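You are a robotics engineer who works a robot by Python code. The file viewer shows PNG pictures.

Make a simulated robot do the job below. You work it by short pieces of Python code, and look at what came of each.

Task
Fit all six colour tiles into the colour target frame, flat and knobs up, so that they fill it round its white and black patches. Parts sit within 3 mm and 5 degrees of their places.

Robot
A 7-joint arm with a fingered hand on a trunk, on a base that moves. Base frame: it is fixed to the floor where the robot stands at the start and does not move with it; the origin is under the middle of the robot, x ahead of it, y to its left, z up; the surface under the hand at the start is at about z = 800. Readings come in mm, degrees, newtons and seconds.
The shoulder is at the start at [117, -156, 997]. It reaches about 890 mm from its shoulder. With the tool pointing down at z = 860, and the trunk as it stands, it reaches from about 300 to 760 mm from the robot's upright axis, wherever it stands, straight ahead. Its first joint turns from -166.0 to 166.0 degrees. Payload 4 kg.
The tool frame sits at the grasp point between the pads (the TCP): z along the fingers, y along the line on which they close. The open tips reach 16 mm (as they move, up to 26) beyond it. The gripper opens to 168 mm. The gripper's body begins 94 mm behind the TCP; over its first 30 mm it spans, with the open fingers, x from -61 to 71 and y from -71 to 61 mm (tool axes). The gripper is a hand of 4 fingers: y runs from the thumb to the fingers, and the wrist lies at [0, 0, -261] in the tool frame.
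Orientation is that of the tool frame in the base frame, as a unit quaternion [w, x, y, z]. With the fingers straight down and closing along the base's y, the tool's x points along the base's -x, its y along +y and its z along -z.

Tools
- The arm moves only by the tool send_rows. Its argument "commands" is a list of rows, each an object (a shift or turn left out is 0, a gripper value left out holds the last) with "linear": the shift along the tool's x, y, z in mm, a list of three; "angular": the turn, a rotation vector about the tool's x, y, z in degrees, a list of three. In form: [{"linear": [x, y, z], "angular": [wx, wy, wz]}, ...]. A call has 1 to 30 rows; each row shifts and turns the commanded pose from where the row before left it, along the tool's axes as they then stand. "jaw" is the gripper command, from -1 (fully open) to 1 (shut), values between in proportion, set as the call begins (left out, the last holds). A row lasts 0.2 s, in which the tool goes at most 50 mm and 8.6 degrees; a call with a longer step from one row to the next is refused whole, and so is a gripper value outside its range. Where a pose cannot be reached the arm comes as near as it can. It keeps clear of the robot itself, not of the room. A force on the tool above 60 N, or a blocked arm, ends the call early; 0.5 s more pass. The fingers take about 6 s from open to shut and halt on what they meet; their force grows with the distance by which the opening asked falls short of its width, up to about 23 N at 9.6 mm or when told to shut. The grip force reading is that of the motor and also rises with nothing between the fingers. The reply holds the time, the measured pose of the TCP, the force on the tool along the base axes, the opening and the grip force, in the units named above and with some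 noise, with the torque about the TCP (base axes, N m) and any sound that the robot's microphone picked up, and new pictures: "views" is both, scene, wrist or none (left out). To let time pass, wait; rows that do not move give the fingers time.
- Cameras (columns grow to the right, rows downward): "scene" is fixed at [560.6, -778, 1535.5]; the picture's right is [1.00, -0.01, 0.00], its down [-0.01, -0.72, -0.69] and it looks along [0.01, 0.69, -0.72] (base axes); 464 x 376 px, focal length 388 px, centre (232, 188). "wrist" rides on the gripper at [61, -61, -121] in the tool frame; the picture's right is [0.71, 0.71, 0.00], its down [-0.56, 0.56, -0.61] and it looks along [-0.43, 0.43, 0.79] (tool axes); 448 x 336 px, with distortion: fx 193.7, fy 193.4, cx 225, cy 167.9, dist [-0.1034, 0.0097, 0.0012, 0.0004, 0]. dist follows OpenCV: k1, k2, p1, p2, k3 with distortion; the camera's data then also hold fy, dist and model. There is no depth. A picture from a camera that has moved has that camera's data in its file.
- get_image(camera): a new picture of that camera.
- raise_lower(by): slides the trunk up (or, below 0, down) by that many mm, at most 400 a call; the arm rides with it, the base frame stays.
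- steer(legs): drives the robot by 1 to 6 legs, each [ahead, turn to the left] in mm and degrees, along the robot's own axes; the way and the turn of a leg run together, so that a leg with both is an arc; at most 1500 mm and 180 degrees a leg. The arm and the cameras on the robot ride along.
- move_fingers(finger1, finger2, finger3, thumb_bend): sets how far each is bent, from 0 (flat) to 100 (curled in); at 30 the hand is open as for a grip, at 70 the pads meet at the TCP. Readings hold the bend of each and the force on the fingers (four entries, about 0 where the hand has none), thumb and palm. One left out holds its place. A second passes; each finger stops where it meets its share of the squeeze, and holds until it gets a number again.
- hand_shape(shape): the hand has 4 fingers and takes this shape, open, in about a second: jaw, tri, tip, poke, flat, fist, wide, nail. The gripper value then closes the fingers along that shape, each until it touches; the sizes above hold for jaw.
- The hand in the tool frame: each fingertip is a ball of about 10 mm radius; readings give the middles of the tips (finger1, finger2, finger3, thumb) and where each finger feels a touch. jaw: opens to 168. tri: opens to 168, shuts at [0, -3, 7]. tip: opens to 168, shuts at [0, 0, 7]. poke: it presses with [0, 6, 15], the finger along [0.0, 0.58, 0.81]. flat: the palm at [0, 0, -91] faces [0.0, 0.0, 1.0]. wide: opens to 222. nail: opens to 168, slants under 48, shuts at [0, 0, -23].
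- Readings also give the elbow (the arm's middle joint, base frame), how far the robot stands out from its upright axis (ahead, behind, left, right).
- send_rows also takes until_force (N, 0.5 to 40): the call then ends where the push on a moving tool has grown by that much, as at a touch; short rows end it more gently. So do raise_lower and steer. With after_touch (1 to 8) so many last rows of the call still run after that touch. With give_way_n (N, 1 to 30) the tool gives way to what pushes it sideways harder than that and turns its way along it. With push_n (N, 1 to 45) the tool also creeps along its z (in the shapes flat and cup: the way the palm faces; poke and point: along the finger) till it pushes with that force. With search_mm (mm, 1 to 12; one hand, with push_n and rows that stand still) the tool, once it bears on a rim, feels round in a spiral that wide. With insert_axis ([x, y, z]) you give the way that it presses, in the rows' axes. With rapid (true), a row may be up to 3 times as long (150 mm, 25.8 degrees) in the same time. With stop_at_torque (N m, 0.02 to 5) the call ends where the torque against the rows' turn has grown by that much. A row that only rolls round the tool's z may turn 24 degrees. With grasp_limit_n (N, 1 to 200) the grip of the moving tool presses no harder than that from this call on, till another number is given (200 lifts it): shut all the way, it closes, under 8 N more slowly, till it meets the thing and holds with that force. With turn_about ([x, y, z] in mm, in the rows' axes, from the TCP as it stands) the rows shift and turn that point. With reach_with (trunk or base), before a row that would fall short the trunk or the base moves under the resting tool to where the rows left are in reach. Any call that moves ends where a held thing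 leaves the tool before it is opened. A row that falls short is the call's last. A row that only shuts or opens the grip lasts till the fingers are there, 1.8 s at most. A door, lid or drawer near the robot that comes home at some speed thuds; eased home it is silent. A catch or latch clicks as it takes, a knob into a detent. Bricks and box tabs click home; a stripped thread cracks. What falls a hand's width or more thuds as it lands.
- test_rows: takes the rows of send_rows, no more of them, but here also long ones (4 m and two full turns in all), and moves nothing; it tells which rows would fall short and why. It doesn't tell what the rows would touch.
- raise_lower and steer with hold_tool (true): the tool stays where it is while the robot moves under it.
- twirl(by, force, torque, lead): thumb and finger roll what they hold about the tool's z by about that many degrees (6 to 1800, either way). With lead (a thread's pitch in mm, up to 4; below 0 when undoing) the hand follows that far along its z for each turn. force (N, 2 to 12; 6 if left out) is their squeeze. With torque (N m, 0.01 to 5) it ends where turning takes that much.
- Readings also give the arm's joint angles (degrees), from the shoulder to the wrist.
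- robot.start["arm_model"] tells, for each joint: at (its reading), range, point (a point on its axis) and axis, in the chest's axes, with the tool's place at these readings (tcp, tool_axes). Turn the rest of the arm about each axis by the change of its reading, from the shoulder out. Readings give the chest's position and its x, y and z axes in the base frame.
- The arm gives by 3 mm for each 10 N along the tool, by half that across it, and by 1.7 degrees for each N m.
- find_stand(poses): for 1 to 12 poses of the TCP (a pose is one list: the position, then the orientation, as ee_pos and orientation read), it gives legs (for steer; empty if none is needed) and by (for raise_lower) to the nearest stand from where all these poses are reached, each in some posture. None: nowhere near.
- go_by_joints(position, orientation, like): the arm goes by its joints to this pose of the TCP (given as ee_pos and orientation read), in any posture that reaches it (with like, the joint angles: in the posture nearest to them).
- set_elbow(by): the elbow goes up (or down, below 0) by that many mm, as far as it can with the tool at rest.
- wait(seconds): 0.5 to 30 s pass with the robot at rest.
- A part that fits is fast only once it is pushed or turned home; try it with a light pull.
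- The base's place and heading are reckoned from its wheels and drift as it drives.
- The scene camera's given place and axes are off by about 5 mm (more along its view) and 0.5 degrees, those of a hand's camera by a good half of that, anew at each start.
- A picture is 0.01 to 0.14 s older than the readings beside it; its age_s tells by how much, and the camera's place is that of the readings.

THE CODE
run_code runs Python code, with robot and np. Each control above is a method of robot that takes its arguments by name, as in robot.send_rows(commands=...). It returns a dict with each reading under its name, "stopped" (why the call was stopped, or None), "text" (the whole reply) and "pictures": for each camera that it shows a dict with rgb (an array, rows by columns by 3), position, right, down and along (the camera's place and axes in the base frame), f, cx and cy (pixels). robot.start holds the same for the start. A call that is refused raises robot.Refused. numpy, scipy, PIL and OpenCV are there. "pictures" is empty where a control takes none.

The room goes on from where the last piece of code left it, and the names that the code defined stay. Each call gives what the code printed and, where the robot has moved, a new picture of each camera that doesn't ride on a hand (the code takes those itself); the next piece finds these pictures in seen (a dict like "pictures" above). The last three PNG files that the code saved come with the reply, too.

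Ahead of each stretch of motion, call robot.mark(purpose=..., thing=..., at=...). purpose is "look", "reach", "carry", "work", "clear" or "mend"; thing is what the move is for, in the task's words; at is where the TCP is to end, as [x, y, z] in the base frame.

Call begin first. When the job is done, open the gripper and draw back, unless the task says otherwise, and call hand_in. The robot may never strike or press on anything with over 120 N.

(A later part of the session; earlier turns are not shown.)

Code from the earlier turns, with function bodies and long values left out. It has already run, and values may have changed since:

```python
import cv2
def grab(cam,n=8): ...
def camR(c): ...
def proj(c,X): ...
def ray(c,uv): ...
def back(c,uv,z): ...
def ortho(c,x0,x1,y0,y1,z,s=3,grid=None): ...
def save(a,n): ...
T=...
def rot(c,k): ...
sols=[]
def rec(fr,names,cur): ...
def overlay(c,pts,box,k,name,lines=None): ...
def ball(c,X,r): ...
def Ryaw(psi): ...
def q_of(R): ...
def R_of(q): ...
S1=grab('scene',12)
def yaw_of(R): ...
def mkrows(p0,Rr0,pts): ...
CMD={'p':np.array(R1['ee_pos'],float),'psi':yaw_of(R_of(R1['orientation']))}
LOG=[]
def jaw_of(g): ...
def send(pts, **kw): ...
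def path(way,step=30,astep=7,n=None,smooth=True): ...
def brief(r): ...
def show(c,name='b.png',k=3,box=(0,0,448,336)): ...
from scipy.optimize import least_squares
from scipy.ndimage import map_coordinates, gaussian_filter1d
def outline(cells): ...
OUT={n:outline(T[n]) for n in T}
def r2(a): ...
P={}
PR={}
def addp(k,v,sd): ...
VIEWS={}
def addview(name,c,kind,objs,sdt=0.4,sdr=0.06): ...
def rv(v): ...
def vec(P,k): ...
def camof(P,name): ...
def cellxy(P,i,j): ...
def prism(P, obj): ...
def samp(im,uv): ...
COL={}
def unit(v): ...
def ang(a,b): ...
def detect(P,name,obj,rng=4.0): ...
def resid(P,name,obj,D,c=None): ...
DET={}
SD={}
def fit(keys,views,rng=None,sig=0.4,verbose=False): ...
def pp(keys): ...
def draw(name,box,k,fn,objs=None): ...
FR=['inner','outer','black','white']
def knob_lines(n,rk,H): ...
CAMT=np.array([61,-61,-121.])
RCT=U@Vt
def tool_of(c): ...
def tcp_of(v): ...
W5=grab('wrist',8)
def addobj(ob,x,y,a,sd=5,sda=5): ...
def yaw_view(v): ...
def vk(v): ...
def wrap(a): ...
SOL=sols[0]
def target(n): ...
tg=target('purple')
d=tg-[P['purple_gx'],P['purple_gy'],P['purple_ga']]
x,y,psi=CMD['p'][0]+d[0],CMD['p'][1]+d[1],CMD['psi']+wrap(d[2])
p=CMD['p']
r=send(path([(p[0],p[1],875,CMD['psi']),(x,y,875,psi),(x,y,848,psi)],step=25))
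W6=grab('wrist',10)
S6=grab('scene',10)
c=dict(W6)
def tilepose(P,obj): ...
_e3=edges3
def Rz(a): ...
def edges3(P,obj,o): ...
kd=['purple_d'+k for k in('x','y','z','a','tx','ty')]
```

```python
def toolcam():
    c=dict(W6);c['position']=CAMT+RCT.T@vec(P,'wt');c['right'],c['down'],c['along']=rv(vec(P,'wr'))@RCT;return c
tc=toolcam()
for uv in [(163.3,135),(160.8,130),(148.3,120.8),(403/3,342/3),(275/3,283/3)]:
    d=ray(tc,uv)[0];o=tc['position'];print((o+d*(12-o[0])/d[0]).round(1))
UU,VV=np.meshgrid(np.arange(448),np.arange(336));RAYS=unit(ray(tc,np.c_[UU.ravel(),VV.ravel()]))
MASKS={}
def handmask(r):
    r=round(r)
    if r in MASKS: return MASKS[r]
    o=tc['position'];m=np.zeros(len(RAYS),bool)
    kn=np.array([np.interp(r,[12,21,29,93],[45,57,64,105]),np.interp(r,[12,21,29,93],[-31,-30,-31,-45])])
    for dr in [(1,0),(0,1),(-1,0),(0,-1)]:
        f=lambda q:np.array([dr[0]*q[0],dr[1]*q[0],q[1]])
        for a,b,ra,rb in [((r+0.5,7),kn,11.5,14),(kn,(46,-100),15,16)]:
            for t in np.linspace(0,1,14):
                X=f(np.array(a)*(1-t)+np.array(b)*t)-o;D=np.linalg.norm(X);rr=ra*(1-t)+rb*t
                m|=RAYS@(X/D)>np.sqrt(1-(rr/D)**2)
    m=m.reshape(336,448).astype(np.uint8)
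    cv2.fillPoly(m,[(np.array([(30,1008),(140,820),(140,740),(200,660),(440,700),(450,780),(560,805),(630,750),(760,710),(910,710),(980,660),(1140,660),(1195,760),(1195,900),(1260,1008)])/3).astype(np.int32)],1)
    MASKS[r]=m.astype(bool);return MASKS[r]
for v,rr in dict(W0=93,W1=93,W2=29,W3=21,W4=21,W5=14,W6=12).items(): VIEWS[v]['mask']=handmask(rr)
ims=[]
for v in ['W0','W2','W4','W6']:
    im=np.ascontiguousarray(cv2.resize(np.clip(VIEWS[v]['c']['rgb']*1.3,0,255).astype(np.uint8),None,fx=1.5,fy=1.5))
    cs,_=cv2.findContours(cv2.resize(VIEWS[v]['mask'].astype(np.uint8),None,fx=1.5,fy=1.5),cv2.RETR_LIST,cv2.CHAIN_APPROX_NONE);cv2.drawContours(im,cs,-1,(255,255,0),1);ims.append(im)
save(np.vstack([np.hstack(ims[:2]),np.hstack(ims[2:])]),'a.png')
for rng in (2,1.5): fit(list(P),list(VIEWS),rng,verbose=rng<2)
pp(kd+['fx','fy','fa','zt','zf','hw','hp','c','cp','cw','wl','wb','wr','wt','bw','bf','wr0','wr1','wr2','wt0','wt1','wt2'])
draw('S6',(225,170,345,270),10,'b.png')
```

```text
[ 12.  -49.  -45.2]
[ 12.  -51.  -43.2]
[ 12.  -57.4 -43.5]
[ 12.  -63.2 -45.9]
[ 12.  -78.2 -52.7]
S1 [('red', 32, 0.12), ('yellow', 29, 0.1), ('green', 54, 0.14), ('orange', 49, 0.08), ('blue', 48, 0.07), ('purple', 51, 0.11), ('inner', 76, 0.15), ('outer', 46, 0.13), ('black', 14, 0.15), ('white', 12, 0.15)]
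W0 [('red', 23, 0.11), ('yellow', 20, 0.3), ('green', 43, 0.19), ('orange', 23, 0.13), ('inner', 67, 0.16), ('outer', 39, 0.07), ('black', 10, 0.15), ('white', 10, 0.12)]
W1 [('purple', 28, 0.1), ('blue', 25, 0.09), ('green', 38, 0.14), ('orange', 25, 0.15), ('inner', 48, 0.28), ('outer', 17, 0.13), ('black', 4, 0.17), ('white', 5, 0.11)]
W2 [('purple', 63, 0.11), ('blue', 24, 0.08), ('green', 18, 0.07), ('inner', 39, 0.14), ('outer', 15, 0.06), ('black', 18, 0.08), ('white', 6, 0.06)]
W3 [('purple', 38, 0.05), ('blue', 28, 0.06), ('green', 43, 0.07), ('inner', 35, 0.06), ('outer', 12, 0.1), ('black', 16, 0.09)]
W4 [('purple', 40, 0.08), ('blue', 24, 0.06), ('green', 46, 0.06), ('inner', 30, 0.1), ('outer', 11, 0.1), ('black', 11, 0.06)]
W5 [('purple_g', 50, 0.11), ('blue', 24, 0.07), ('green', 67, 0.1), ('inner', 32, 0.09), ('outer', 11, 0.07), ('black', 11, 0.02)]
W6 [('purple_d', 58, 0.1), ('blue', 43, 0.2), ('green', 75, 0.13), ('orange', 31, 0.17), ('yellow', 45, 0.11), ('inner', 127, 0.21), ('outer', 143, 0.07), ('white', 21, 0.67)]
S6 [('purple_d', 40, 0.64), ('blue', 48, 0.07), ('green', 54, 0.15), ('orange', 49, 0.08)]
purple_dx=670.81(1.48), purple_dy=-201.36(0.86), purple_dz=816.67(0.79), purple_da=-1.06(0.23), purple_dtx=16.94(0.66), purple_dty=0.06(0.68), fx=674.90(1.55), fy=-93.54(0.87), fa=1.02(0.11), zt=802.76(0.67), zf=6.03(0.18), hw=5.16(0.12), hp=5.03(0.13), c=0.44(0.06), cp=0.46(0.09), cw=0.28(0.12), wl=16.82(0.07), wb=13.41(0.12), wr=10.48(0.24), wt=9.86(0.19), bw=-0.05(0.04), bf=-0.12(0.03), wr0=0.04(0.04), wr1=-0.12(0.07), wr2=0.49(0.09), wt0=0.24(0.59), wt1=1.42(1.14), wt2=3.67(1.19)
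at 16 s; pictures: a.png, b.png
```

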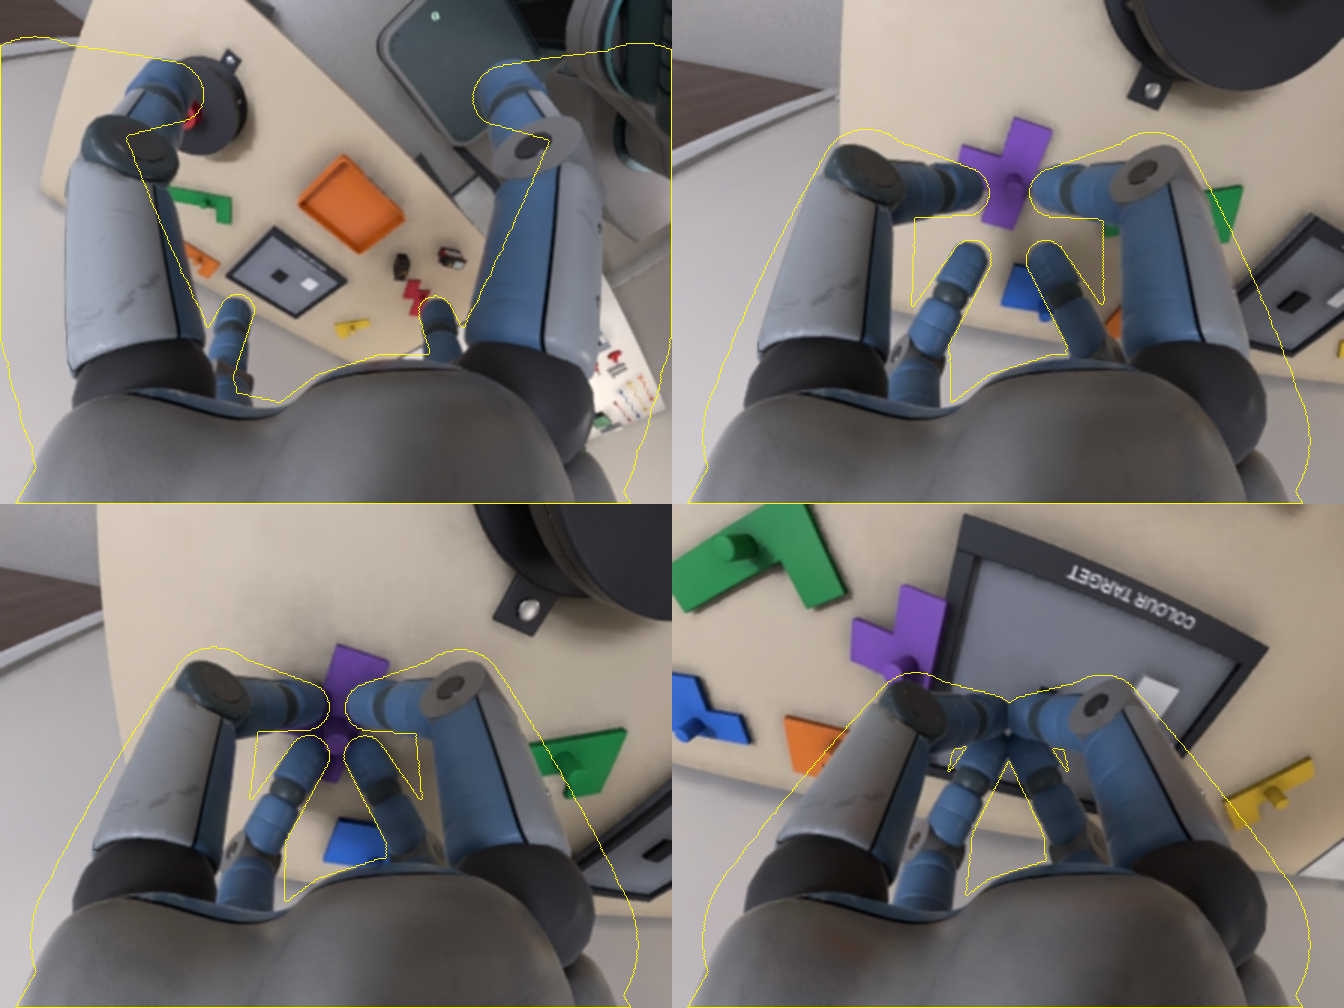

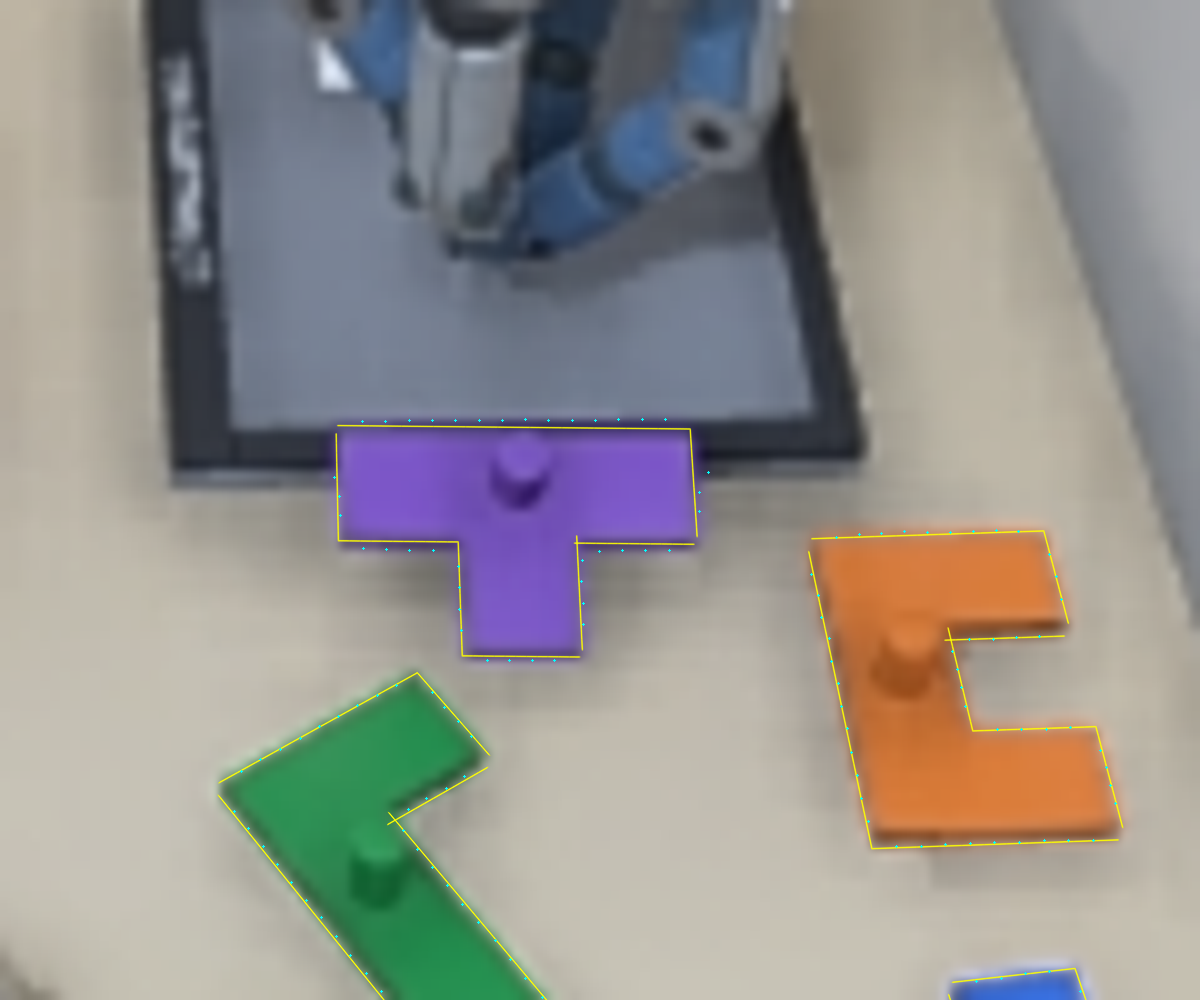

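```python
MASKS={}
def handmask(r):
    r=round(r)
    if r in MASKS: return MASKS[r]
    o=tc['position'];m=np.zeros(len(RAYS),bool)
    kn=np.array([np.interp(r,[12,21,29,93],[49,57,63,79]),np.interp(r,[12,21,29,93],[-44,-44,-45,-52])])
    for dr in [(1,0),(0,1),(-1,0),(0,-1)]:
        f=lambda q:np.array([dr[0]*q[0],dr[1]*q[0],q[1]])
        for a,b,ra,rb in [((r+(0.5 if r<50 else 9),7),kn,11.8,13.5),(kn,(38,-95),14,15)]:
            for t in np.linspace(0,1,14):
                X=f(np.array(a)*(1-t)+np.array(b)*t)-o;D=np.linalg.norm(X);rr=ra*(1-t)+rb*t
                m|=RAYS@(X/D)>np.sqrt(1-(rr/D)**2)
    m=m.reshape(336,448).astype(np.uint8)
    cv2.fillPoly(m,[(np.array([(30,1008),(140,820),(140,740),(200,660),(440,700),(450,780),(560,805),(630,750),(760,710),(910,710),(980,660),(1140,660),(1195,760),(1195,900),(1260,1008)])/3).astype(np.int32)],1)
    MASKS[r]=m.astype(bool);return MASKS[r]
for v,rr in dict(W0=93,W1=93,W2=29,W3=21,W4=21,W5=14,W6=12).items():
    VIEWS[v]['mask']=handmask(rr)
    for i in range(3): PR[v+'t%d'%i]=(0,1.0);PR[v+'r%d'%i]=(0,0.25)
ims=[]
for v in ['W0','W2','W4','W6']:
    im=np.ascontiguousarray(cv2.resize(np.clip(VIEWS[v]['c']['rgb']*1.3,0,255).astype(np.uint8),None,fx=1.5,fy=1.5))
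    cs,_=cv2.findContours(cv2.resize(VIEWS[v]['mask'].astype(np.uint8),None,fx=1.5,fy=1.5),cv2.RETR_LIST,cv2.CHAIN_APPROX_NONE);cv2.drawContours(im,cs,-1,(255,255,0),1);ims.append(im)
save(np.vstack([np.hstack(ims[:2]),np.hstack(ims[2:])]),'a.png')
d=(S6['rgb']*S1['rgb'][330:,140:380].mean()/S6['rgb'][330:,140:380].mean()-S1['rgb'])*3+128;show(dict(rgb=d),'b.png',9,(225,150,345,270))
P.update(zf=8.3,fy=-96.3,wb=10)
for rng in (3,2,1.5):
    for v in VIEWS:
        for ob in VIEWS[v]['objs']: DET[v,ob]=detect(P,v,ob,rng)
    D=DET['S6','purple_d'];DET['S6','purple_d']=D[D[:,3]>220]
    fit(list(P),list(VIEWS),verbose=rng<2)
pp(kd+['fx','fy','fa','zt','zf','hw','hp','c','cp','cw','wl','wb','wr','wt','bw','bf','wr0','wr1','wr2','wt0','wt1','wt2'])
for v in VIEWS:
    if v[0]=='W': pp(vk(v))
draw('W6',(90,0,420,230),4,'c.png')
```

```text
S1 [('red', 32, 0.13), ('yellow', 29, 0.11), ('green', 54, 0.12), ('orange', 49, 0.08), ('blue', 48, 0.09), ('purple', 51, 0.11), ('inner', 77, 0.14), ('outer', 46, 0.13), ('black', 14, 0.15), ('white', 12, 0.16)]
W0 [('red', 26, 0.12), ('yellow', 20, 0.26), ('green', 30, 0.16), ('inner', 68, 0.13), ('outer', 38, 0.05), ('black', 10, 0.1), ('white', 10, 0.12)]
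W1 [('purple', 28, 0.07), ('blue', 25, 0.1), ('green', 38, 0.12), ('orange', 25, 0.13), ('inner', 34, 0.29), ('outer', 13, 0.14), ('black', 6, 0.12)]
W2 [('purple', 63, 0.1), ('blue', 23, 0.08), ('green', 23, 0.08), ('inner', 56, 0.11), ('outer', 25, 0.06), ('black', 18, 0.05), ('white', 6, 0.13)]
W3 [('purple', 44, 0.08), ('blue', 27, 0.06), ('green', 58, 0.08), ('inner', 48, 0.05), ('outer', 20, 0.06), ('black', 16, 0.09)]
W4 [('purple', 39, 0.07), ('blue', 23, 0.06), ('green', 63, 0.08), ('inner', 44, 0.11), ('outer', 20, 0.07), ('black', 11, 0.07)]
W5 [('purple_g', 54, 0.11), ('blue', 23, 0.06), ('green', 74, 0.12), ('inner', 45, 0.09), ('outer', 20, 0.06), ('black', 11, 0.04)]
W6 [('purple_d', 57, 0.09), ('blue', 43, 0.18), ('green', 74, 0.13), ('orange', 37, 0.17), ('yellow', 58, 0.14), ('inner', 131, 0.21), ('outer', 145, 0.08), ('black', 3, 0.38), ('white', 18, 0.37)]
S6 [('purple_d', 23, 0.16), ('blue', 48, 0.08), ('green', 54, 0.12), ('orange', 49, 0.07)]
purple_dx=671.93(1.60), purple_dy=-201.70(0.95), purple_dz=814.38(0.80), purple_da=-1.02(0.25), purple_dtx=15.61(0.63), purple_dty=-0.35(0.62), fx=675.99(1.74), fy=-92.88(0.99), fa=0.85(0.17), zt=802.76(0.67), zf=5.96(0.18), hw=5.16(0.12), hp=5.04(0.13), c=0.42(0.06), cp=0.39(0.09), cw=0.50(0.13), wl=16.89(0.07), wb=13.51(0.12), wr=10.29(0.22), wt=9.87(0.19), bw=-0.05(0.04), bf=-0.12(0.03), wr0=0.04(0.10), wr1=-0.06(0.13), wr2=0.30(0.16), wt0=0.27(0.59), wt1=1.46(1.15), wt2=3.38(1.24)
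W0t0=-0.07(0.98), W0t1=0.15(0.98), W0t2=0.65(0.87), W0r0=0.19(0.13), W0r1=-0.02(0.18), W0r2=-0.03(0.19)
W1t0=-0.64(0.80), W1t1=-0.35(0.90), W1t2=1.19(0.85), W1r0=0.08(0.12), W1r1=-0.22(0.13), W1r2=0.17(0.11)
W2t0=0.82(0.53), W2t1=-0.61(0.46), W2t2=0.12(0.47), W2r0=-0.01(0.11), W2r1=-0.04(0.10), W2r2=-0.04(0.10)
W3t0=0.05(0.50), W3t1=0.36(0.45), W3t2=-0.52(0.46), W3r0=-0.00(0.11), W3r1=0.19(0.10), W3r2=0.05(0.10)
W4t0=-1.36(0.50), W4t1=0.14(0.46), W4t2=-0.62(0.46), W4r0=-0.03(0.11), W4r1=0.09(0.11), W4r2=0.03(0.10)
W5t0=0.40(0.54), W5t1=-0.04(0.49), W5t2=-1.41(0.46), W5r0=0.03(0.11), W5r1=0.06(0.11), W5r2=0.14(0.10)
W6t0=0.79(0.80), W6t1=0.24(0.59), W6t2=0.13(0.48), W6r0=-0.24(0.12), W6r1=-0.09(0.11), W6r2=-0.17(0.10)
at 16 s; pictures: a.png, b.png, c.png
```

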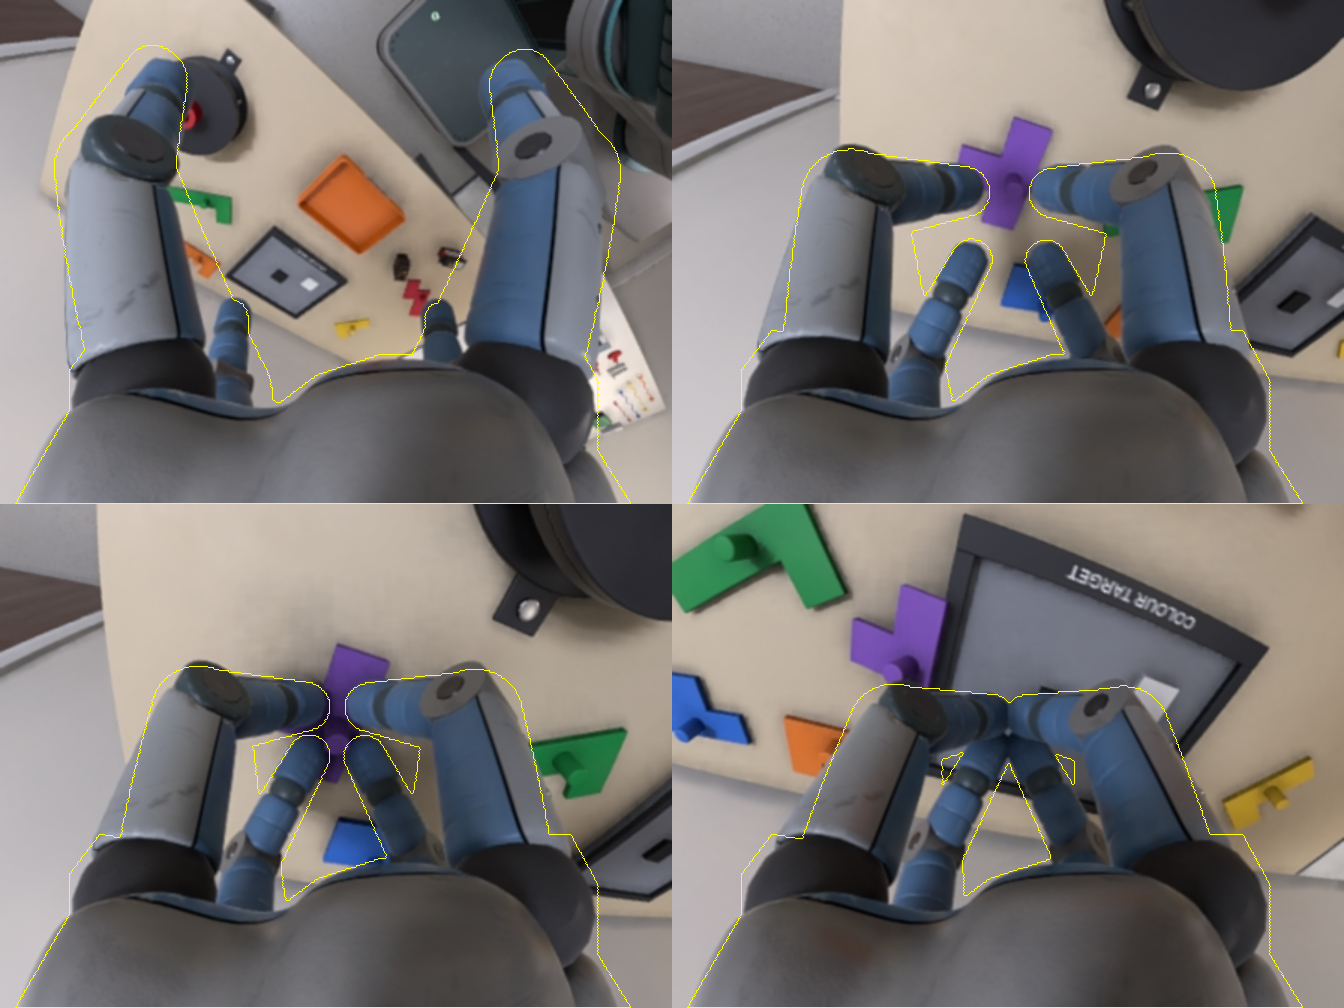

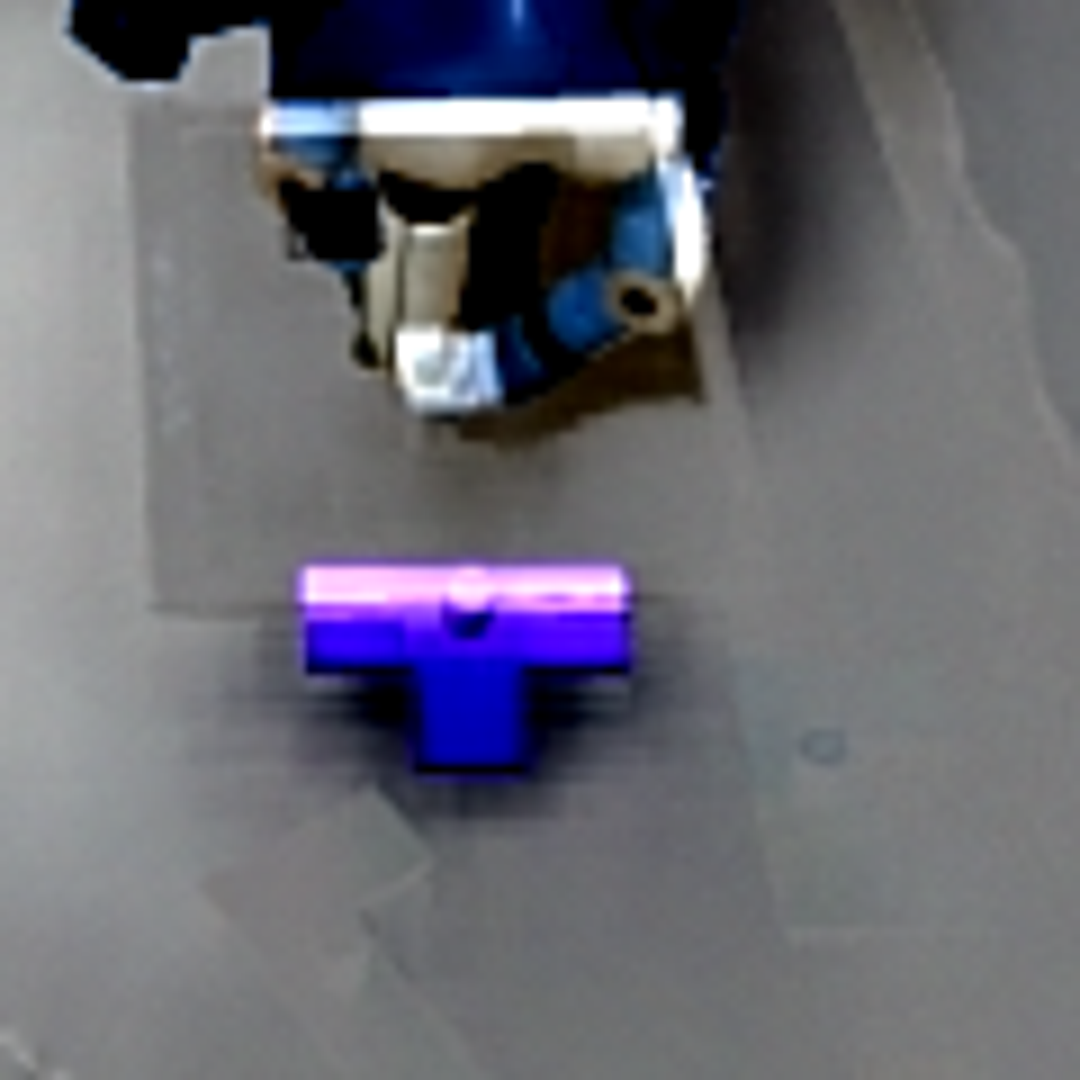

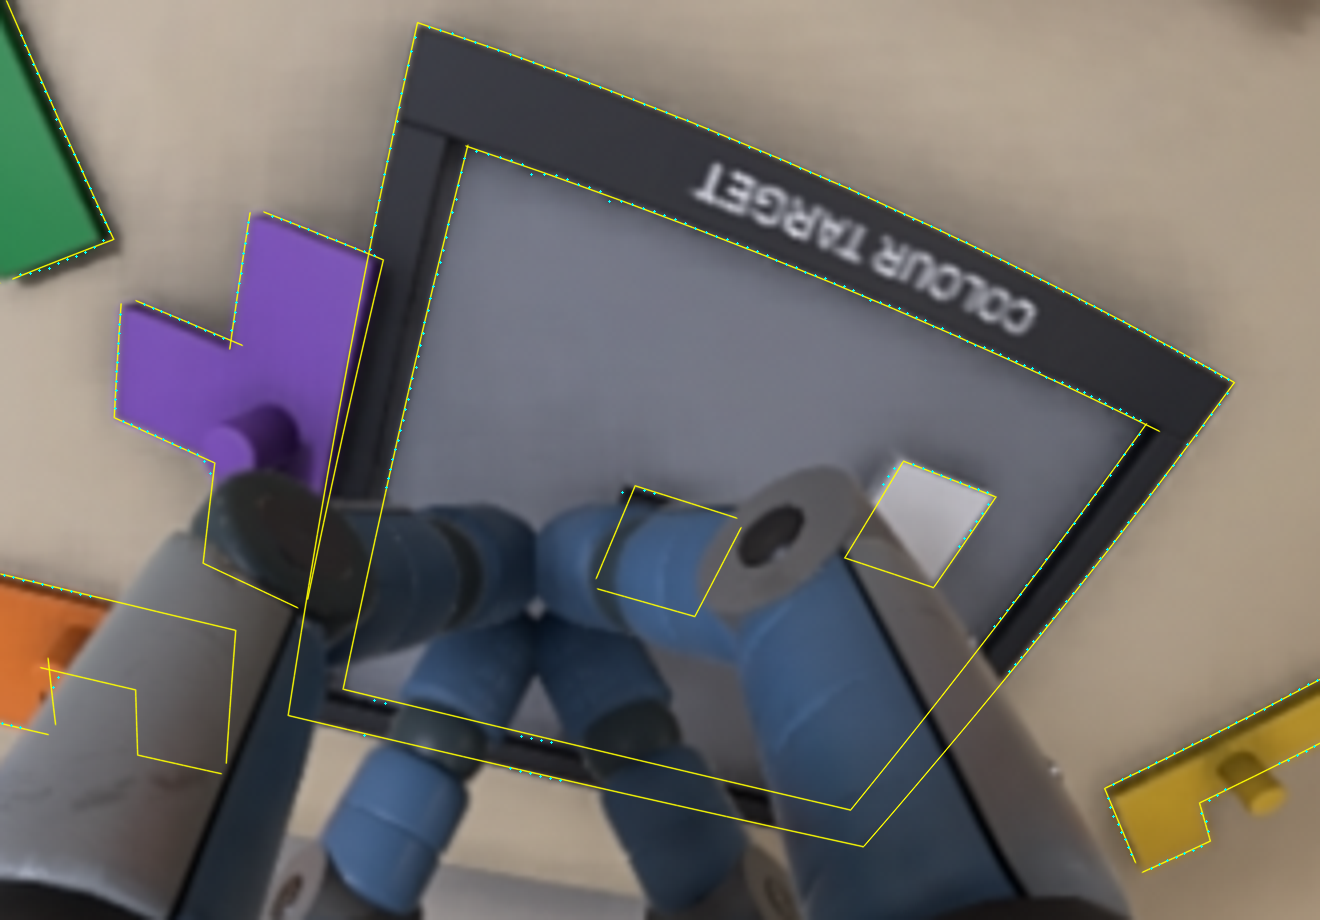

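```python
def detect(P,name,obj,rng=4.0):
    c=camof(P,name);im=c['rgb'];o=c['position'];A,B,N,vis=edges3(P,obj,o);H,Wd=im.shape[:2];res=[]
    base=obj.split('_')[0];mask=VIEWS[name].get('mask');occ=VIEWS[name].get('occ',{})
    for k_,m_ in occ.items():
        if k_!=obj: mask=m_ if mask is None else (mask|m_)
    ss=np.arange(-rng-5,rng+5.01,0.25);far=VIEWS[name]['kind']=='s' or o[2]>1150
    for e in range(len(A)):
        if obj=='outer' and vis[e]: continue
        if obj in('inner','black') and N[e][1]>0.7 and vis[e]: continue
        if (obj,e) in VIEWS[name].get('skip',()): continue
        if min(unit(A[e]-o)@c['along'],unit(B[e]-o)@c['along'])<0.3: continue
        L=np.linalg.norm(proj(c,A[e])-proj(c,B[e]))
        if L<6: continue
        for t in np.linspace(2.5/L,1-2.5/L,max(2,int(L/(2.5 if base not in T or far else 1.7)))):
            X=A[e]+t*(B[e]-A[e])
            if unit(X-o)@c['along']<0.55: continue
            if 'filt' in VIEWS[name] and not VIEWS[name]['filt'](obj,X,N[e]): continue
            u=proj(c,X);tg=unit(proj(c,X+0.01*(B[e]-A[e]))-u);nn=np.array([tg[1],-tg[0]])
            if nn@(proj(c,X+N[e])-u)<0: nn=-nn
            if not(6<u[0]<Wd-7 and 6<u[1]<H-7): continue
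            if mask is not None and any(mask[int(round((u+k*nn)[1])),int(round((u+k*nn)[0]))] for k in(-2.5,0,3)): continue
            pr=samp(im,u+ss[:,None]*nn);mid=len(ss)//2
            if base in T:
                cin=pr[np.argmin(ang(pr[:mid],COL[base]))]
                if ang(cin,COL[base])>(10 if base!='blue' else 7): continue
                if vis[e] or far:
                    ci=unit(cin);sig=np.linalg.norm(pr-(pr@ci)[:,None]*ci,axis=1)
                else:
                    w=int((rng+1.5)*4);sig=pr@unit(pr[mid+w]-pr[mid-w])
            elif obj=='white': sig=-pr.mean(1)
            else: sig=pr.mean(1)
            g=np.gradient(gaussian_filter1d(sig,2));g[np.abs(ss)>rng]=-1e9;k=int(np.argmax(g))
            lo,hi=sig[k-8],sig[k+8]
            if hi-lo<12: continue
            if not far and abs(sig[k+14]-sig[k+7])>0.22*(hi-lo): continue
            ci_,co_=pr[k-10],pr[k+10]
            if base in T:
                if ang(ci_,COL[base])>14 or ang(co_,COL[base])<10: continue
                if far and ang(co_,np.ones(3))>11.5: continue
            else:
                if ang(co_,np.ones(3))>11.5 or (ang(ci_,np.ones(3))>15 and np.ptp(ci_)>14): continue
            m=(lo+hi)/2;seg=sig[k-8:k+9];ix=np.where((seg[:-1]<=m)&(seg[1:]>m))[0]
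            if len(ix)!=1: continue
            i=ix[0];s0=ss[k-8+i]+0.25*(m-seg[i])/(seg[i+1]-seg[i])
            res.append((e,t,*(u+s0*nn),*nn))
    return np.array(res).reshape(-1,6)
del VIEWS['W0']['mask']
P.update(zf=8.3,fy=-96.3,wb=10,wl=16)
for k in('wb','wr','wt'): PR[k]=(10,0.3)
for rng in (3,2,1.5):
    for v in VIEWS:
        for ob in VIEWS[v]['objs']: DET[v,ob]=detect(P,v,ob,rng)
    D=DET['S6','purple_d'];DET['S6','purple_d']=D[D[:,3]>220]
    fit(list(P),list(VIEWS),verbose=rng<2)
pp(kd+['fx','fy','fa','zt','zf','hw','hp','h','pitch','c','cp','cw','wl','wb','wr','wt','bw','bf','wr0','wr1','wr2','wt0','wt1','wt2'])
for v in VIEWS:
    if v[0]=='W': pp(vk(v))
draw('W6',(90,0,420,230),4,'c.png')
```

```text
S1 [('red', 32, 0.09), ('yellow', 29, 0.1), ('green', 54, 0.11), ('orange', 49, 0.08), ('blue', 48, 0.06), ('purple', 51, 0.08), ('inner', 77, 0.09), ('outer', 46, 0.09), ('black', 14, 0.06), ('white', 12, 0.14)]
W0 [('red', 30, 0.12), ('yellow', 20, 0.15), ('green', 44, 0.08), ('orange', 25, 0.12), ('inner', 66, 0.12), ('outer', 39, 0.04), ('black', 10, 0.04), ('white', 10, 0.07)]
W1 [('purple', 29, 0.07), ('blue', 26, 0.07), ('green', 38, 0.08), ('orange', 25, 0.12), ('inner', 36, 0.21), ('outer', 13, 0.1), ('black', 6, 0.07)]
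W2 [('purple', 94, 0.09), ('blue', 33, 0.06), ('green', 32, 0.07), ('inner', 56, 0.06), ('outer', 25, 0.05), ('black', 18, 0.08), ('white', 5, 0.05)]
W3 [('purple', 68, 0.07), ('blue', 41, 0.06), ('green', 82, 0.06), ('inner', 46, 0.04), ('outer', 20, 0.08), ('black', 16, 0.07)]
W4 [('purple', 58, 0.06), ('blue', 36, 0.09), ('green', 91, 0.06), ('inner', 43, 0.04), ('outer', 20, 0.09), ('black', 11, 0.1)]
W5 [('purple_g', 82, 0.1), ('blue', 35, 0.07), ('green', 108, 0.07), ('inner', 44, 0.04), ('outer', 20, 0.06), ('black', 11, 0.06)]
W6 [('purple_d', 86, 0.07), ('blue', 44, 0.04), ('green', 21, 0.07), ('orange', 57, 0.07), ('yellow', 89, 0.1), ('inner', 53, 0.08), ('outer', 145, 0.06), ('black', 4, 0.12), ('white', 18, 0.09)]
S6 [('purple_d', 23, 0.16), ('blue', 48, 0.06), ('green', 54, 0.11), ('orange', 49, 0.08)]
purple_dx=672.44(1.60), purple_dy=-201.75(0.95), purple_dz=813.60(0.78), purple_da=-0.97(0.23), purple_dtx=15.35(0.53), purple_dty=-0.35(0.54), fx=675.75(1.73), fy=-96.71(0.99), fa=0.86(0.17), zt=802.82(0.67), zf=8.08(0.19), hw=5.03(0.11), hp=4.99(0.12), h=4.83(0.09), pitch=27.99(0.03), c=0.39(0.05), cp=0.45(0.08), cw=0.02(0.12), wl=16.26(0.09), wb=9.80(0.18), wr=9.91(0.16), wt=9.80(0.15), bw=-0.12(0.04), bf=-0.10(0.03), wr0=0.16(0.10), wr1=-0.02(0.13), wr2=0.29(0.15), wt0=0.24(0.59), wt1=1.12(1.15), wt2=4.13(1.24)
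W0t0=0.03(0.97), W0t1=0.08(0.98), W0t2=0.73(0.84), W0r0=-0.01(0.12), W0r1=0.05(0.17), W0r2=0.01(0.19)
W1t0=0.14(0.79), W1t1=0.29(0.89), W1t2=0.05(0.84), W1r0=0.05(0.12), W1r1=-0.16(0.13), W1r2=0.10(0.11)
W2t0=0.74(0.52), W2t1=-0.75(0.46), W2t2=0.63(0.46), W2r0=-0.01(0.11), W2r1=-0.08(0.10), W2r2=-0.06(0.10)
W3t0=0.04(0.49), W3t1=0.11(0.45), W3t2=-0.05(0.45), W3r0=0.01(0.10), W3r1=0.11(0.10), W3r2=-0.01(0.10)
W4t0=-1.45(0.49), W4t1=-0.12(0.45), W4t2=-0.24(0.45), W4r0=0.04(0.10), W4r1=0.00(0.10), W4r2=-0.03(0.10)
W5t0=0.35(0.53), W5t1=-0.36(0.48), W5t2=-1.03(0.45), W5r0=0.08(0.10), W5r1=-0.03(0.11), W5r2=0.08(0.10)
W6t0=0.11(0.80), W6t1=0.59(0.58), W6t2=-0.75(0.46), W6r0=-0.07(0.11), W6r1=0.11(0.11), W6r2=0.05(0.10)
at 16 s; pictures: c.png
```

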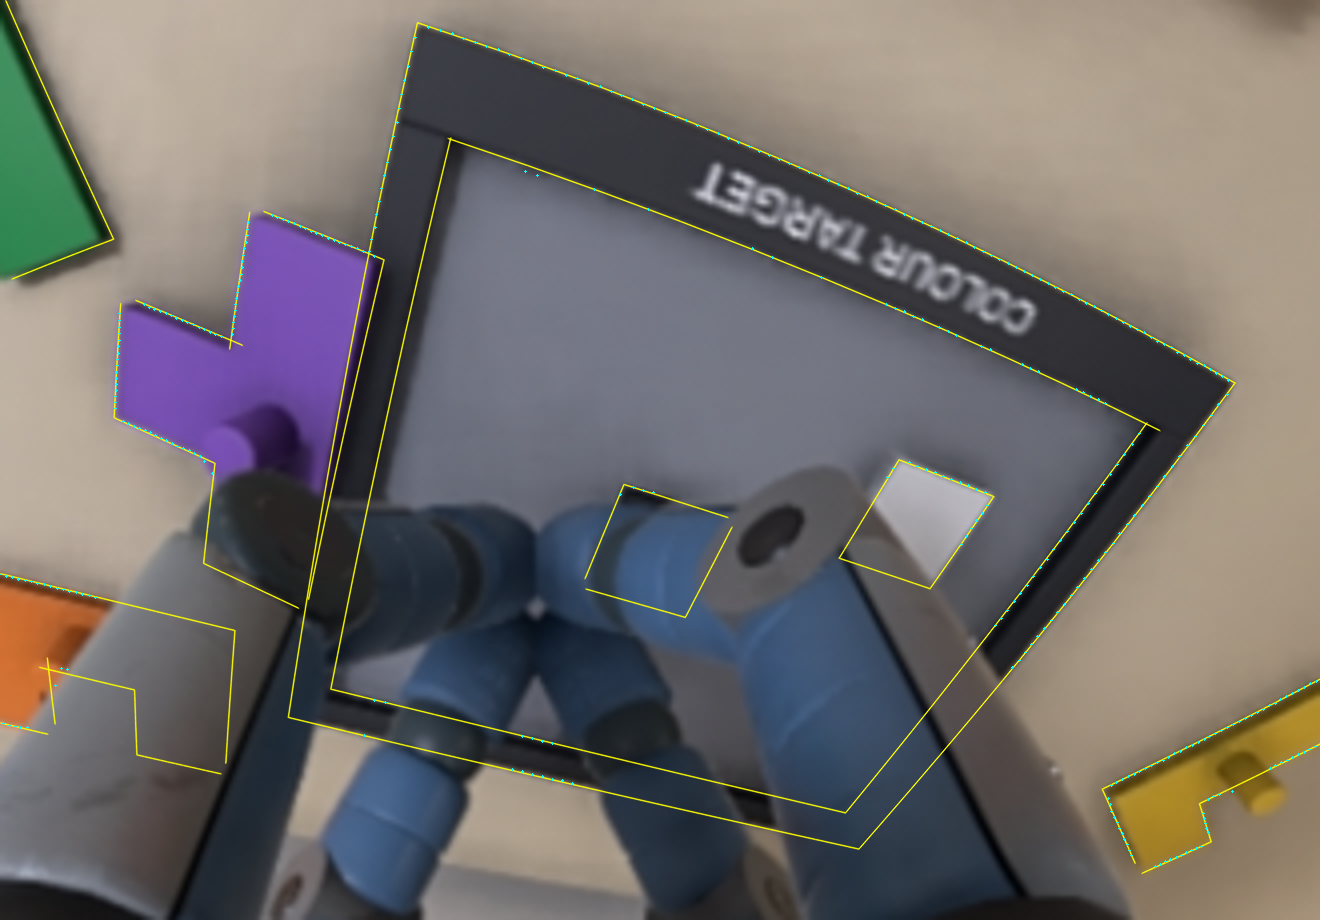

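```python
EXTRA=[]
def fit(keys,views,rng=None,sig=0.4,verbose=False,extra=None):
    if rng:
        for v in views:
            for ob in VIEWS[v]['objs']: DET[v,ob]=detect(P,v,ob,rng)
    def f(x):
        Q=dict(P);Q.update(zip(keys,x));out=[]
        for v in views:
            c=camof(Q,v)
            for ob in VIEWS[v]['objs']:
                if len(DET[v,ob]):
                    e=resid(Q,v,ob,DET[v,ob],c)/sig;out.append(np.sign(e)*np.sqrt(np.log1p(e*e)))
        out.append(np.array([(Q[k]-PR[k][0])/PR[k][1] for k in keys]))
        for g in (extra or []): out.append(np.atleast_1d(g(Q)))
        return np.concatenate(out)
    x=np.array([P[k] for k in keys])
    so=least_squares(f,x,x_scale=[min(PR[k][1],1) for k in keys],max_nfev=25)
    P.update(zip(keys,map(float,so.x)));SD.update(zip(keys,np.sqrt(np.diag(np.linalg.inv(so.jac.T@so.jac)))))
    if verbose:
        for v in views: print(v,[(ob,len(DET[v,ob]),round(float(np.median(np.abs(resid(P,v,ob,DET[v,ob])))),2)) for ob in VIEWS[v]['objs'] if len(DET[v,ob])])
def toolpose(Q,v):
    V=VIEWS[v];Rt=(rv(vec(Q,v+'r'))@V['R']).T@RCT
    return np.array(V['c']['position'])+vec(Q,v+'t')-Rt@CAMT,Rt
def split(Rt):
    zz=-Rt[:,2];ax=np.cross([0,0,1.],zz);a=np.degrees(np.arcsin(min(1,np.linalg.norm(ax))));t=unit(ax)*a
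    return yaw_of(rv(t).T@Rt),t[0],t[1]
def pose6(v):
    p,Rt=toolpose(P,v);return np.r_[p,split(Rt)]
def R6of(x): return rv([x[4],x[5],0])@Ryaw(x[3])
def inhand(Q,v,ob):
    p,Rt=toolpose(Q,v);q,Rq=tilepose(Q,ob);return Rt.T@(q-p),Rt.T@Rq
def knob_in_tool(Q,v,ob):
    q,Rq=inhand(Q,v,ob);return q+Rq[:,2]*16
EXTRA.append(lambda Q:knob_in_tool(Q,'W5','purple_g')[:2]/0.4)
for k,v,sd in[('zf',8,0.05),('hw',5,0.05),('hp',5,0.05),('h',5,0.08)]: PR[k]=(v,sd)
for v in VIEWS:
    if v[0]=='W':
        for i in range(3): PR[v+'t%d'%i]=(0,0.7);PR[v+'r%d'%i]=(0,0.1)
fit(list(P),list(VIEWS),extra=EXTRA)
pp(kd+['fx','fy','fa','zt','wt0','wt1','wt2'])
np.set_printoptions(precision=2,suppress=True,linewidth=160)
for v in VIEWS:
    if v[0]=='W': print(v,pose6(v))
print('in hand',inhand(P,'W4','purple')[0],inhand(P,'W5','purple_g')[0])
C6=pose6('W6').copy()
def send(pts,**kw):
    global C6
    rows=mkrows(C6[:3],R6of(C6),[(np.array(x[:3],float),R6of(x)) for x in pts])
    r=robot.send_rows(commands=rows,**kw);C6=np.array(pts[-1],float);LOG.append((C6.copy(),r));return r
def path(way,step=30,astep=7,n=None,cut=20):
    W=np.array([C6]+[list(w)+[0]*(6-len(w)) for w in way],float)
    if len(W)>2:
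        for _ in range(3):
            N=[W[0]]
            for i in range(1,len(W)-1):
                for j in (i-1,i+1):
                    d=W[j]-W[i];L=np.linalg.norm(d[:3]);N.append(W[i]+d*min(0.25,cut/max(L,1e-6)))
            W=np.array(N+[W[-1]])
    d=np.diff(W,axis=0);c=np.r_[0,np.cumsum(np.maximum(np.linalg.norm(d[:,:3],axis=1)/step,np.linalg.norm(d[:,3:],axis=1)/astep))]
    if n is None: n=min(30,int(np.ceil(c[-1]))+2)
    w=np.minimum(1,np.minimum(np.arange(1,n+1),np.arange(n,0,-1))/3.);t=np.cumsum(w)/w.sum()*c[-1]
    return [np.array([np.interp(tt,c,W[:,k]) for k in range(6)]) for tt in t]
def brief(r):
    print('stopped',r['stopped'],'t',r['t'],'ee',r['ee_pos'],'cmd',C6,'F',r['ft_force'],r.get('mean force'),'T',r['torque'],'gap',r['finger_gap'],'grip',r['grip_force'],'heard',r.get('heard'))
    print('  tips',r['fingertips'],'ff',r['finger forces'],'touch',r.get('touch'),'q',r['joint angles'],'trunk',r['trunk travel left (down, up)'])
NV=[6]
def look(objs,r,keys=(),rngs=(3,2,1.5),extra=None,**kw):
    NV[0]+=1;v='W%d'%NV[0];c=grab('wrist',10);addview(v,c,'w',list(objs),sdt=0.7,sdr=0.1)
    VIEWS[v]['mask']=handmask(max(13,np.mean([np.hypot(t[0],t[1]) for t in r['fingertips']])));VIEWS[v]['cmd']=C6.copy();VIEWS[v]['t']=r['t'];VIEWS[v].update(kw)
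    for rng in rngs: fit(vk(v)+list(keys),[v],rng,verbose=rng==rngs[-1],extra=extra)
    print(v,'tool',pose6(v),'cmd-tool',C6-pose6(v));return v
q,Rq=tilepose(P,'purple_d');nz=Rq[:,2];tl=[P['purple_dtx'],P['purple_dty']]
g=q+nz*22.2
robot.mark(purpose='mend',thing='purple tile',at=list(map(float,g)))
r=send(path([[*(g+nz*32),-5,*tl],[*(g+nz*9),-5,*tl]],step=14,astep=4),jaw=jaw_of(26));brief(r)
v=look(['purple_d','blue','green','orange','yellow']+FR,r)
fit(vk(v)+kd,[v,'W6','S6']);pp(kd);print(inhand(P,v,'purple_d'))
draw(v,(90,0,420,230),4,'c.png')
```

```text
purple_dx=673.40(0.64), purple_dy=-200.99(0.55), purple_dz=813.41(0.78), purple_da=-0.82(0.20), purple_dtx=15.29(0.56), purple_dty=-0.23(0.57), fx=676.56(0.79), fy=-95.89(0.60), fa=0.96(0.13), zt=802.72(0.65), wt0=0.47(0.36), wt1=2.04(0.53), wt2=5.28(0.66)
W0 [ 370.84 -252.82 1122.15   -0.09   -0.01   -0.  ]
W1 [ 374.13 -415.76 1122.01  -24.91    0.11    0.04]
W2 [ 658.82 -448.78  884.61  -24.96    0.08    0.03]
W3 [ 660.74 -445.3   837.59  -24.98    0.03    0.01]
W4 [ 660.4  -445.04  824.26  -24.98   -0.03   -0.02]
W5 [ 662.45 -443.96  825.96  -24.97    0.03   -0.01]
W6 [ 674.94 -140.7   862.29  -26.62   -0.19    0.33]
in hand [-2.14  2.23 21.54] [-0.   -0.16 23.24]
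stopped None t 18.8 ee [673.5, -208.2, 842.3] cmd [ 673.28 -209.22  843.51   -5.     15.29   -0.23] F [0.5, 0.0, 0.1] None T [-0.03, -0.02, 0.0] gap 24.6 grip 0.0 heard None
  tips [[21.3, -0.3, 6.5], [-0.2, 22.6, 7.1], [-21.4, 0.7, 7.5], [-0.8, -23.4, 7.3]] ff [0.0, 0.0, 0.0, 0.1, 0.0, 0.1] touch None q [40.9, -52.0, 37.3, 96.6, -22.5, 47.5, -82.2] trunk [-560.0, 30.0]
W7 [('purple_d', 73, 0.12), ('blue', 39, 0.05), ('green', 93, 0.38), ('orange', 31, 0.1), ('inner', 28, 0.37), ('outer', 63, 0.08), ('black', 11, 0.15)]
W7 tool [ 673.24 -209.58  843.11   -5.05   15.54    0.01] cmd-tool [ 0.04  0.36  0.4   0.05 -0.25 -0.24]
purple_dx=673.35(0.06), purple_dy=-200.89(0.07), purple_dz=813.57(0.20), purple_da=-0.91(0.12), purple_dtx=15.16(0.36), purple_dty=0.21(0.27)
(array([-0.14,  0.33, 30.88]), array([[-1.  ,  0.07, -0.  ],
       [ 0.07,  1.  ,  0.01],
       [ 0.  ,  0.01, -1.  ]]))
at 19 s; pictures: scene, c.png
```

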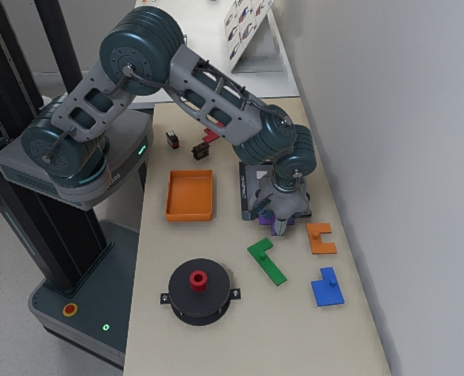

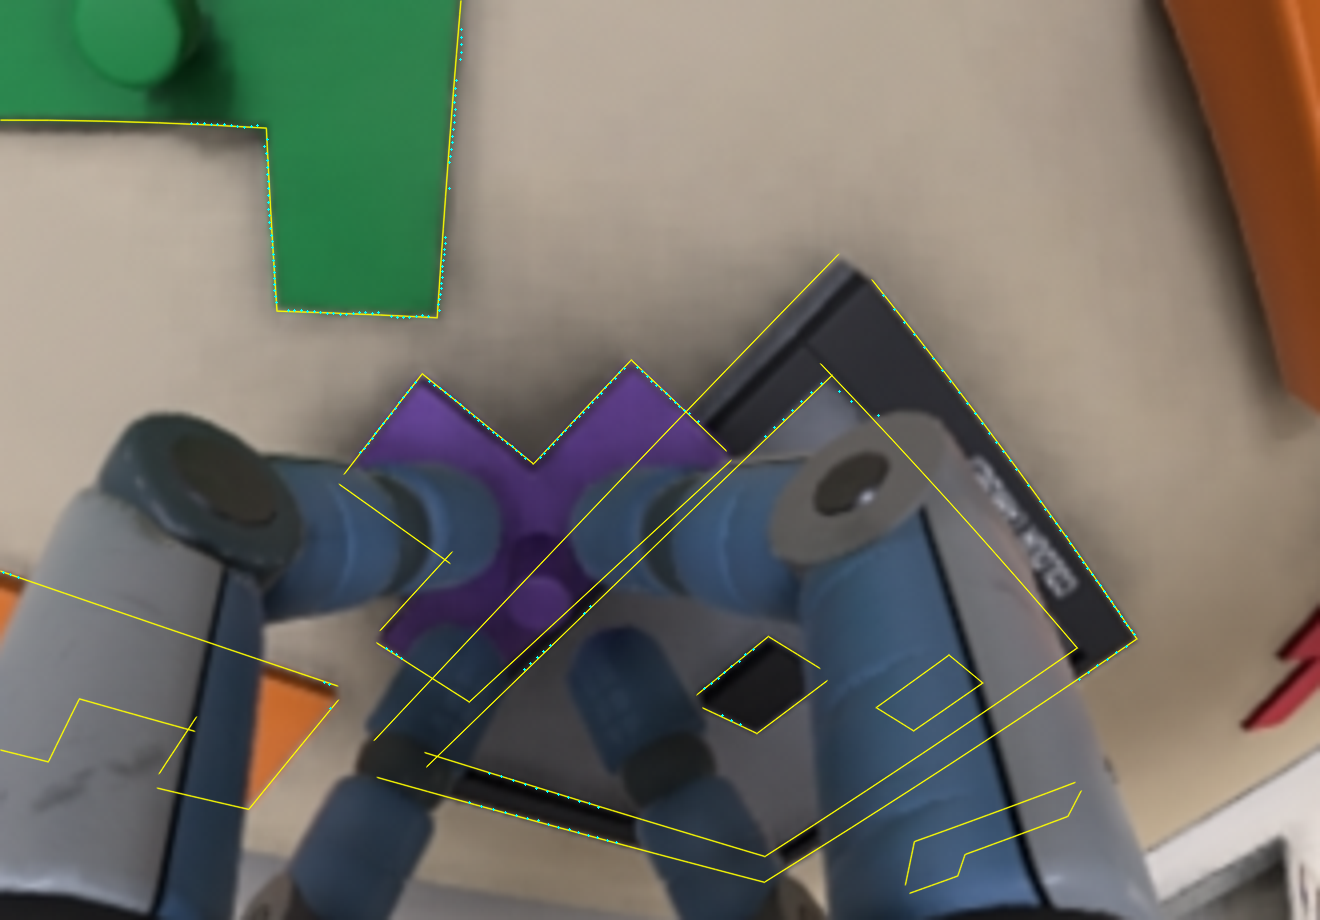

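```python
g=C6.copy();g[:3]+=R6of(C6)@np.array([-0.1,0.3,8.7])
r=send(path([g],n=3))
r=send([g],jaw=1,grasp_limit_n=5);brief(r)
def addfull(ob,src):
    q,Rq=src;zz=Rq[:,2];ax=np.cross([0,0,1.],zz);t=unit(ax)*np.degrees(np.arcsin(np.linalg.norm(ax)));M=rv(t).T@Rq
    addobj(ob,q[0],q[1],np.degrees(np.arctan2(M[1,0],M[0,0])));addp(ob+'z',q[2],3);addp(ob+'tx',t[0],2);addp(ob+'ty',t[1],2)
    return [ob+k for k in('x','y','z','a','tx','ty')]
def ih(v,ob):
    q,Rq=inhand(P,v,ob);print(ob,'in hand',q,'knob',knob_in_tool(P,v,ob),'tilt',np.degrees(Rq[:2,2]),'yaw %.2f'%np.degrees(np.arctan2(Rq[1,0],-Rq[0,0])))
k8=addfull('purple_8',tilepose(P,'purple_d'))
v=look(['purple_8','blue','green','orange','yellow']+FR,r,k8);pp(k8);ih(v,'purple_8')
draw(v,(140,60,310,210),7,'c.png')
```

```text
stopped None t 20.9 ee [673.8, -205.0, 835.6] cmd [ 673.44 -206.65  835.19   -5.     15.29   -0.23] F [-0.6, 0.0, 0.3] [-0.2, -0.23, 0.41] T [-0.01, 0.01, -0.02] gap 8.2 grip 3.6 heard None
  tips [[14.3, 0.1, 6.4], [-0.1, 14.0, 8.5], [-12.7, 0.2, 6.1], [-0.2, -13.6, 7.0]] ff [2.5, 4.3, 4.0, 0.0, 4.3, 0.0] touch [[6.2, 0.1, 6.8], [0.3, 7.2, 8.2], [-6.7, 0.2, 6.6], [-0.4, -5.8, 6.7]] q [40.8, -52.3, 38.2, 97.0, -21.9, 46.2, -82.5] trunk [-560.0, 30.0]
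W8 [('purple_8', 76, 0.06), ('blue', 30, 0.08), ('green', 79, 0.17), ('orange', 44, 0.09), ('inner', 54, 0.14), ('outer', 69, 0.08), ('black', 1, 0.01)]
W8 tool [ 673.43 -206.68  835.36   -5.22   15.37    0.01] cmd-tool [ 0.01  0.03 -0.16  0.22 -0.08 -0.23]
purple_8x=673.08(0.19), purple_8y=-201.33(0.19), purple_8z=813.81(0.61), purple_8a=0.00(0.38), purple_8tx=15.11(1.36), purple_8ty=0.67(0.57)
purple_8 in hand [ 0.29 -0.58 22.19] knob [ 0.12 -0.49  6.2 ] tilt [-0.63  0.32] yaw 5.13
at 21 s; pictures: scene, c.png
```

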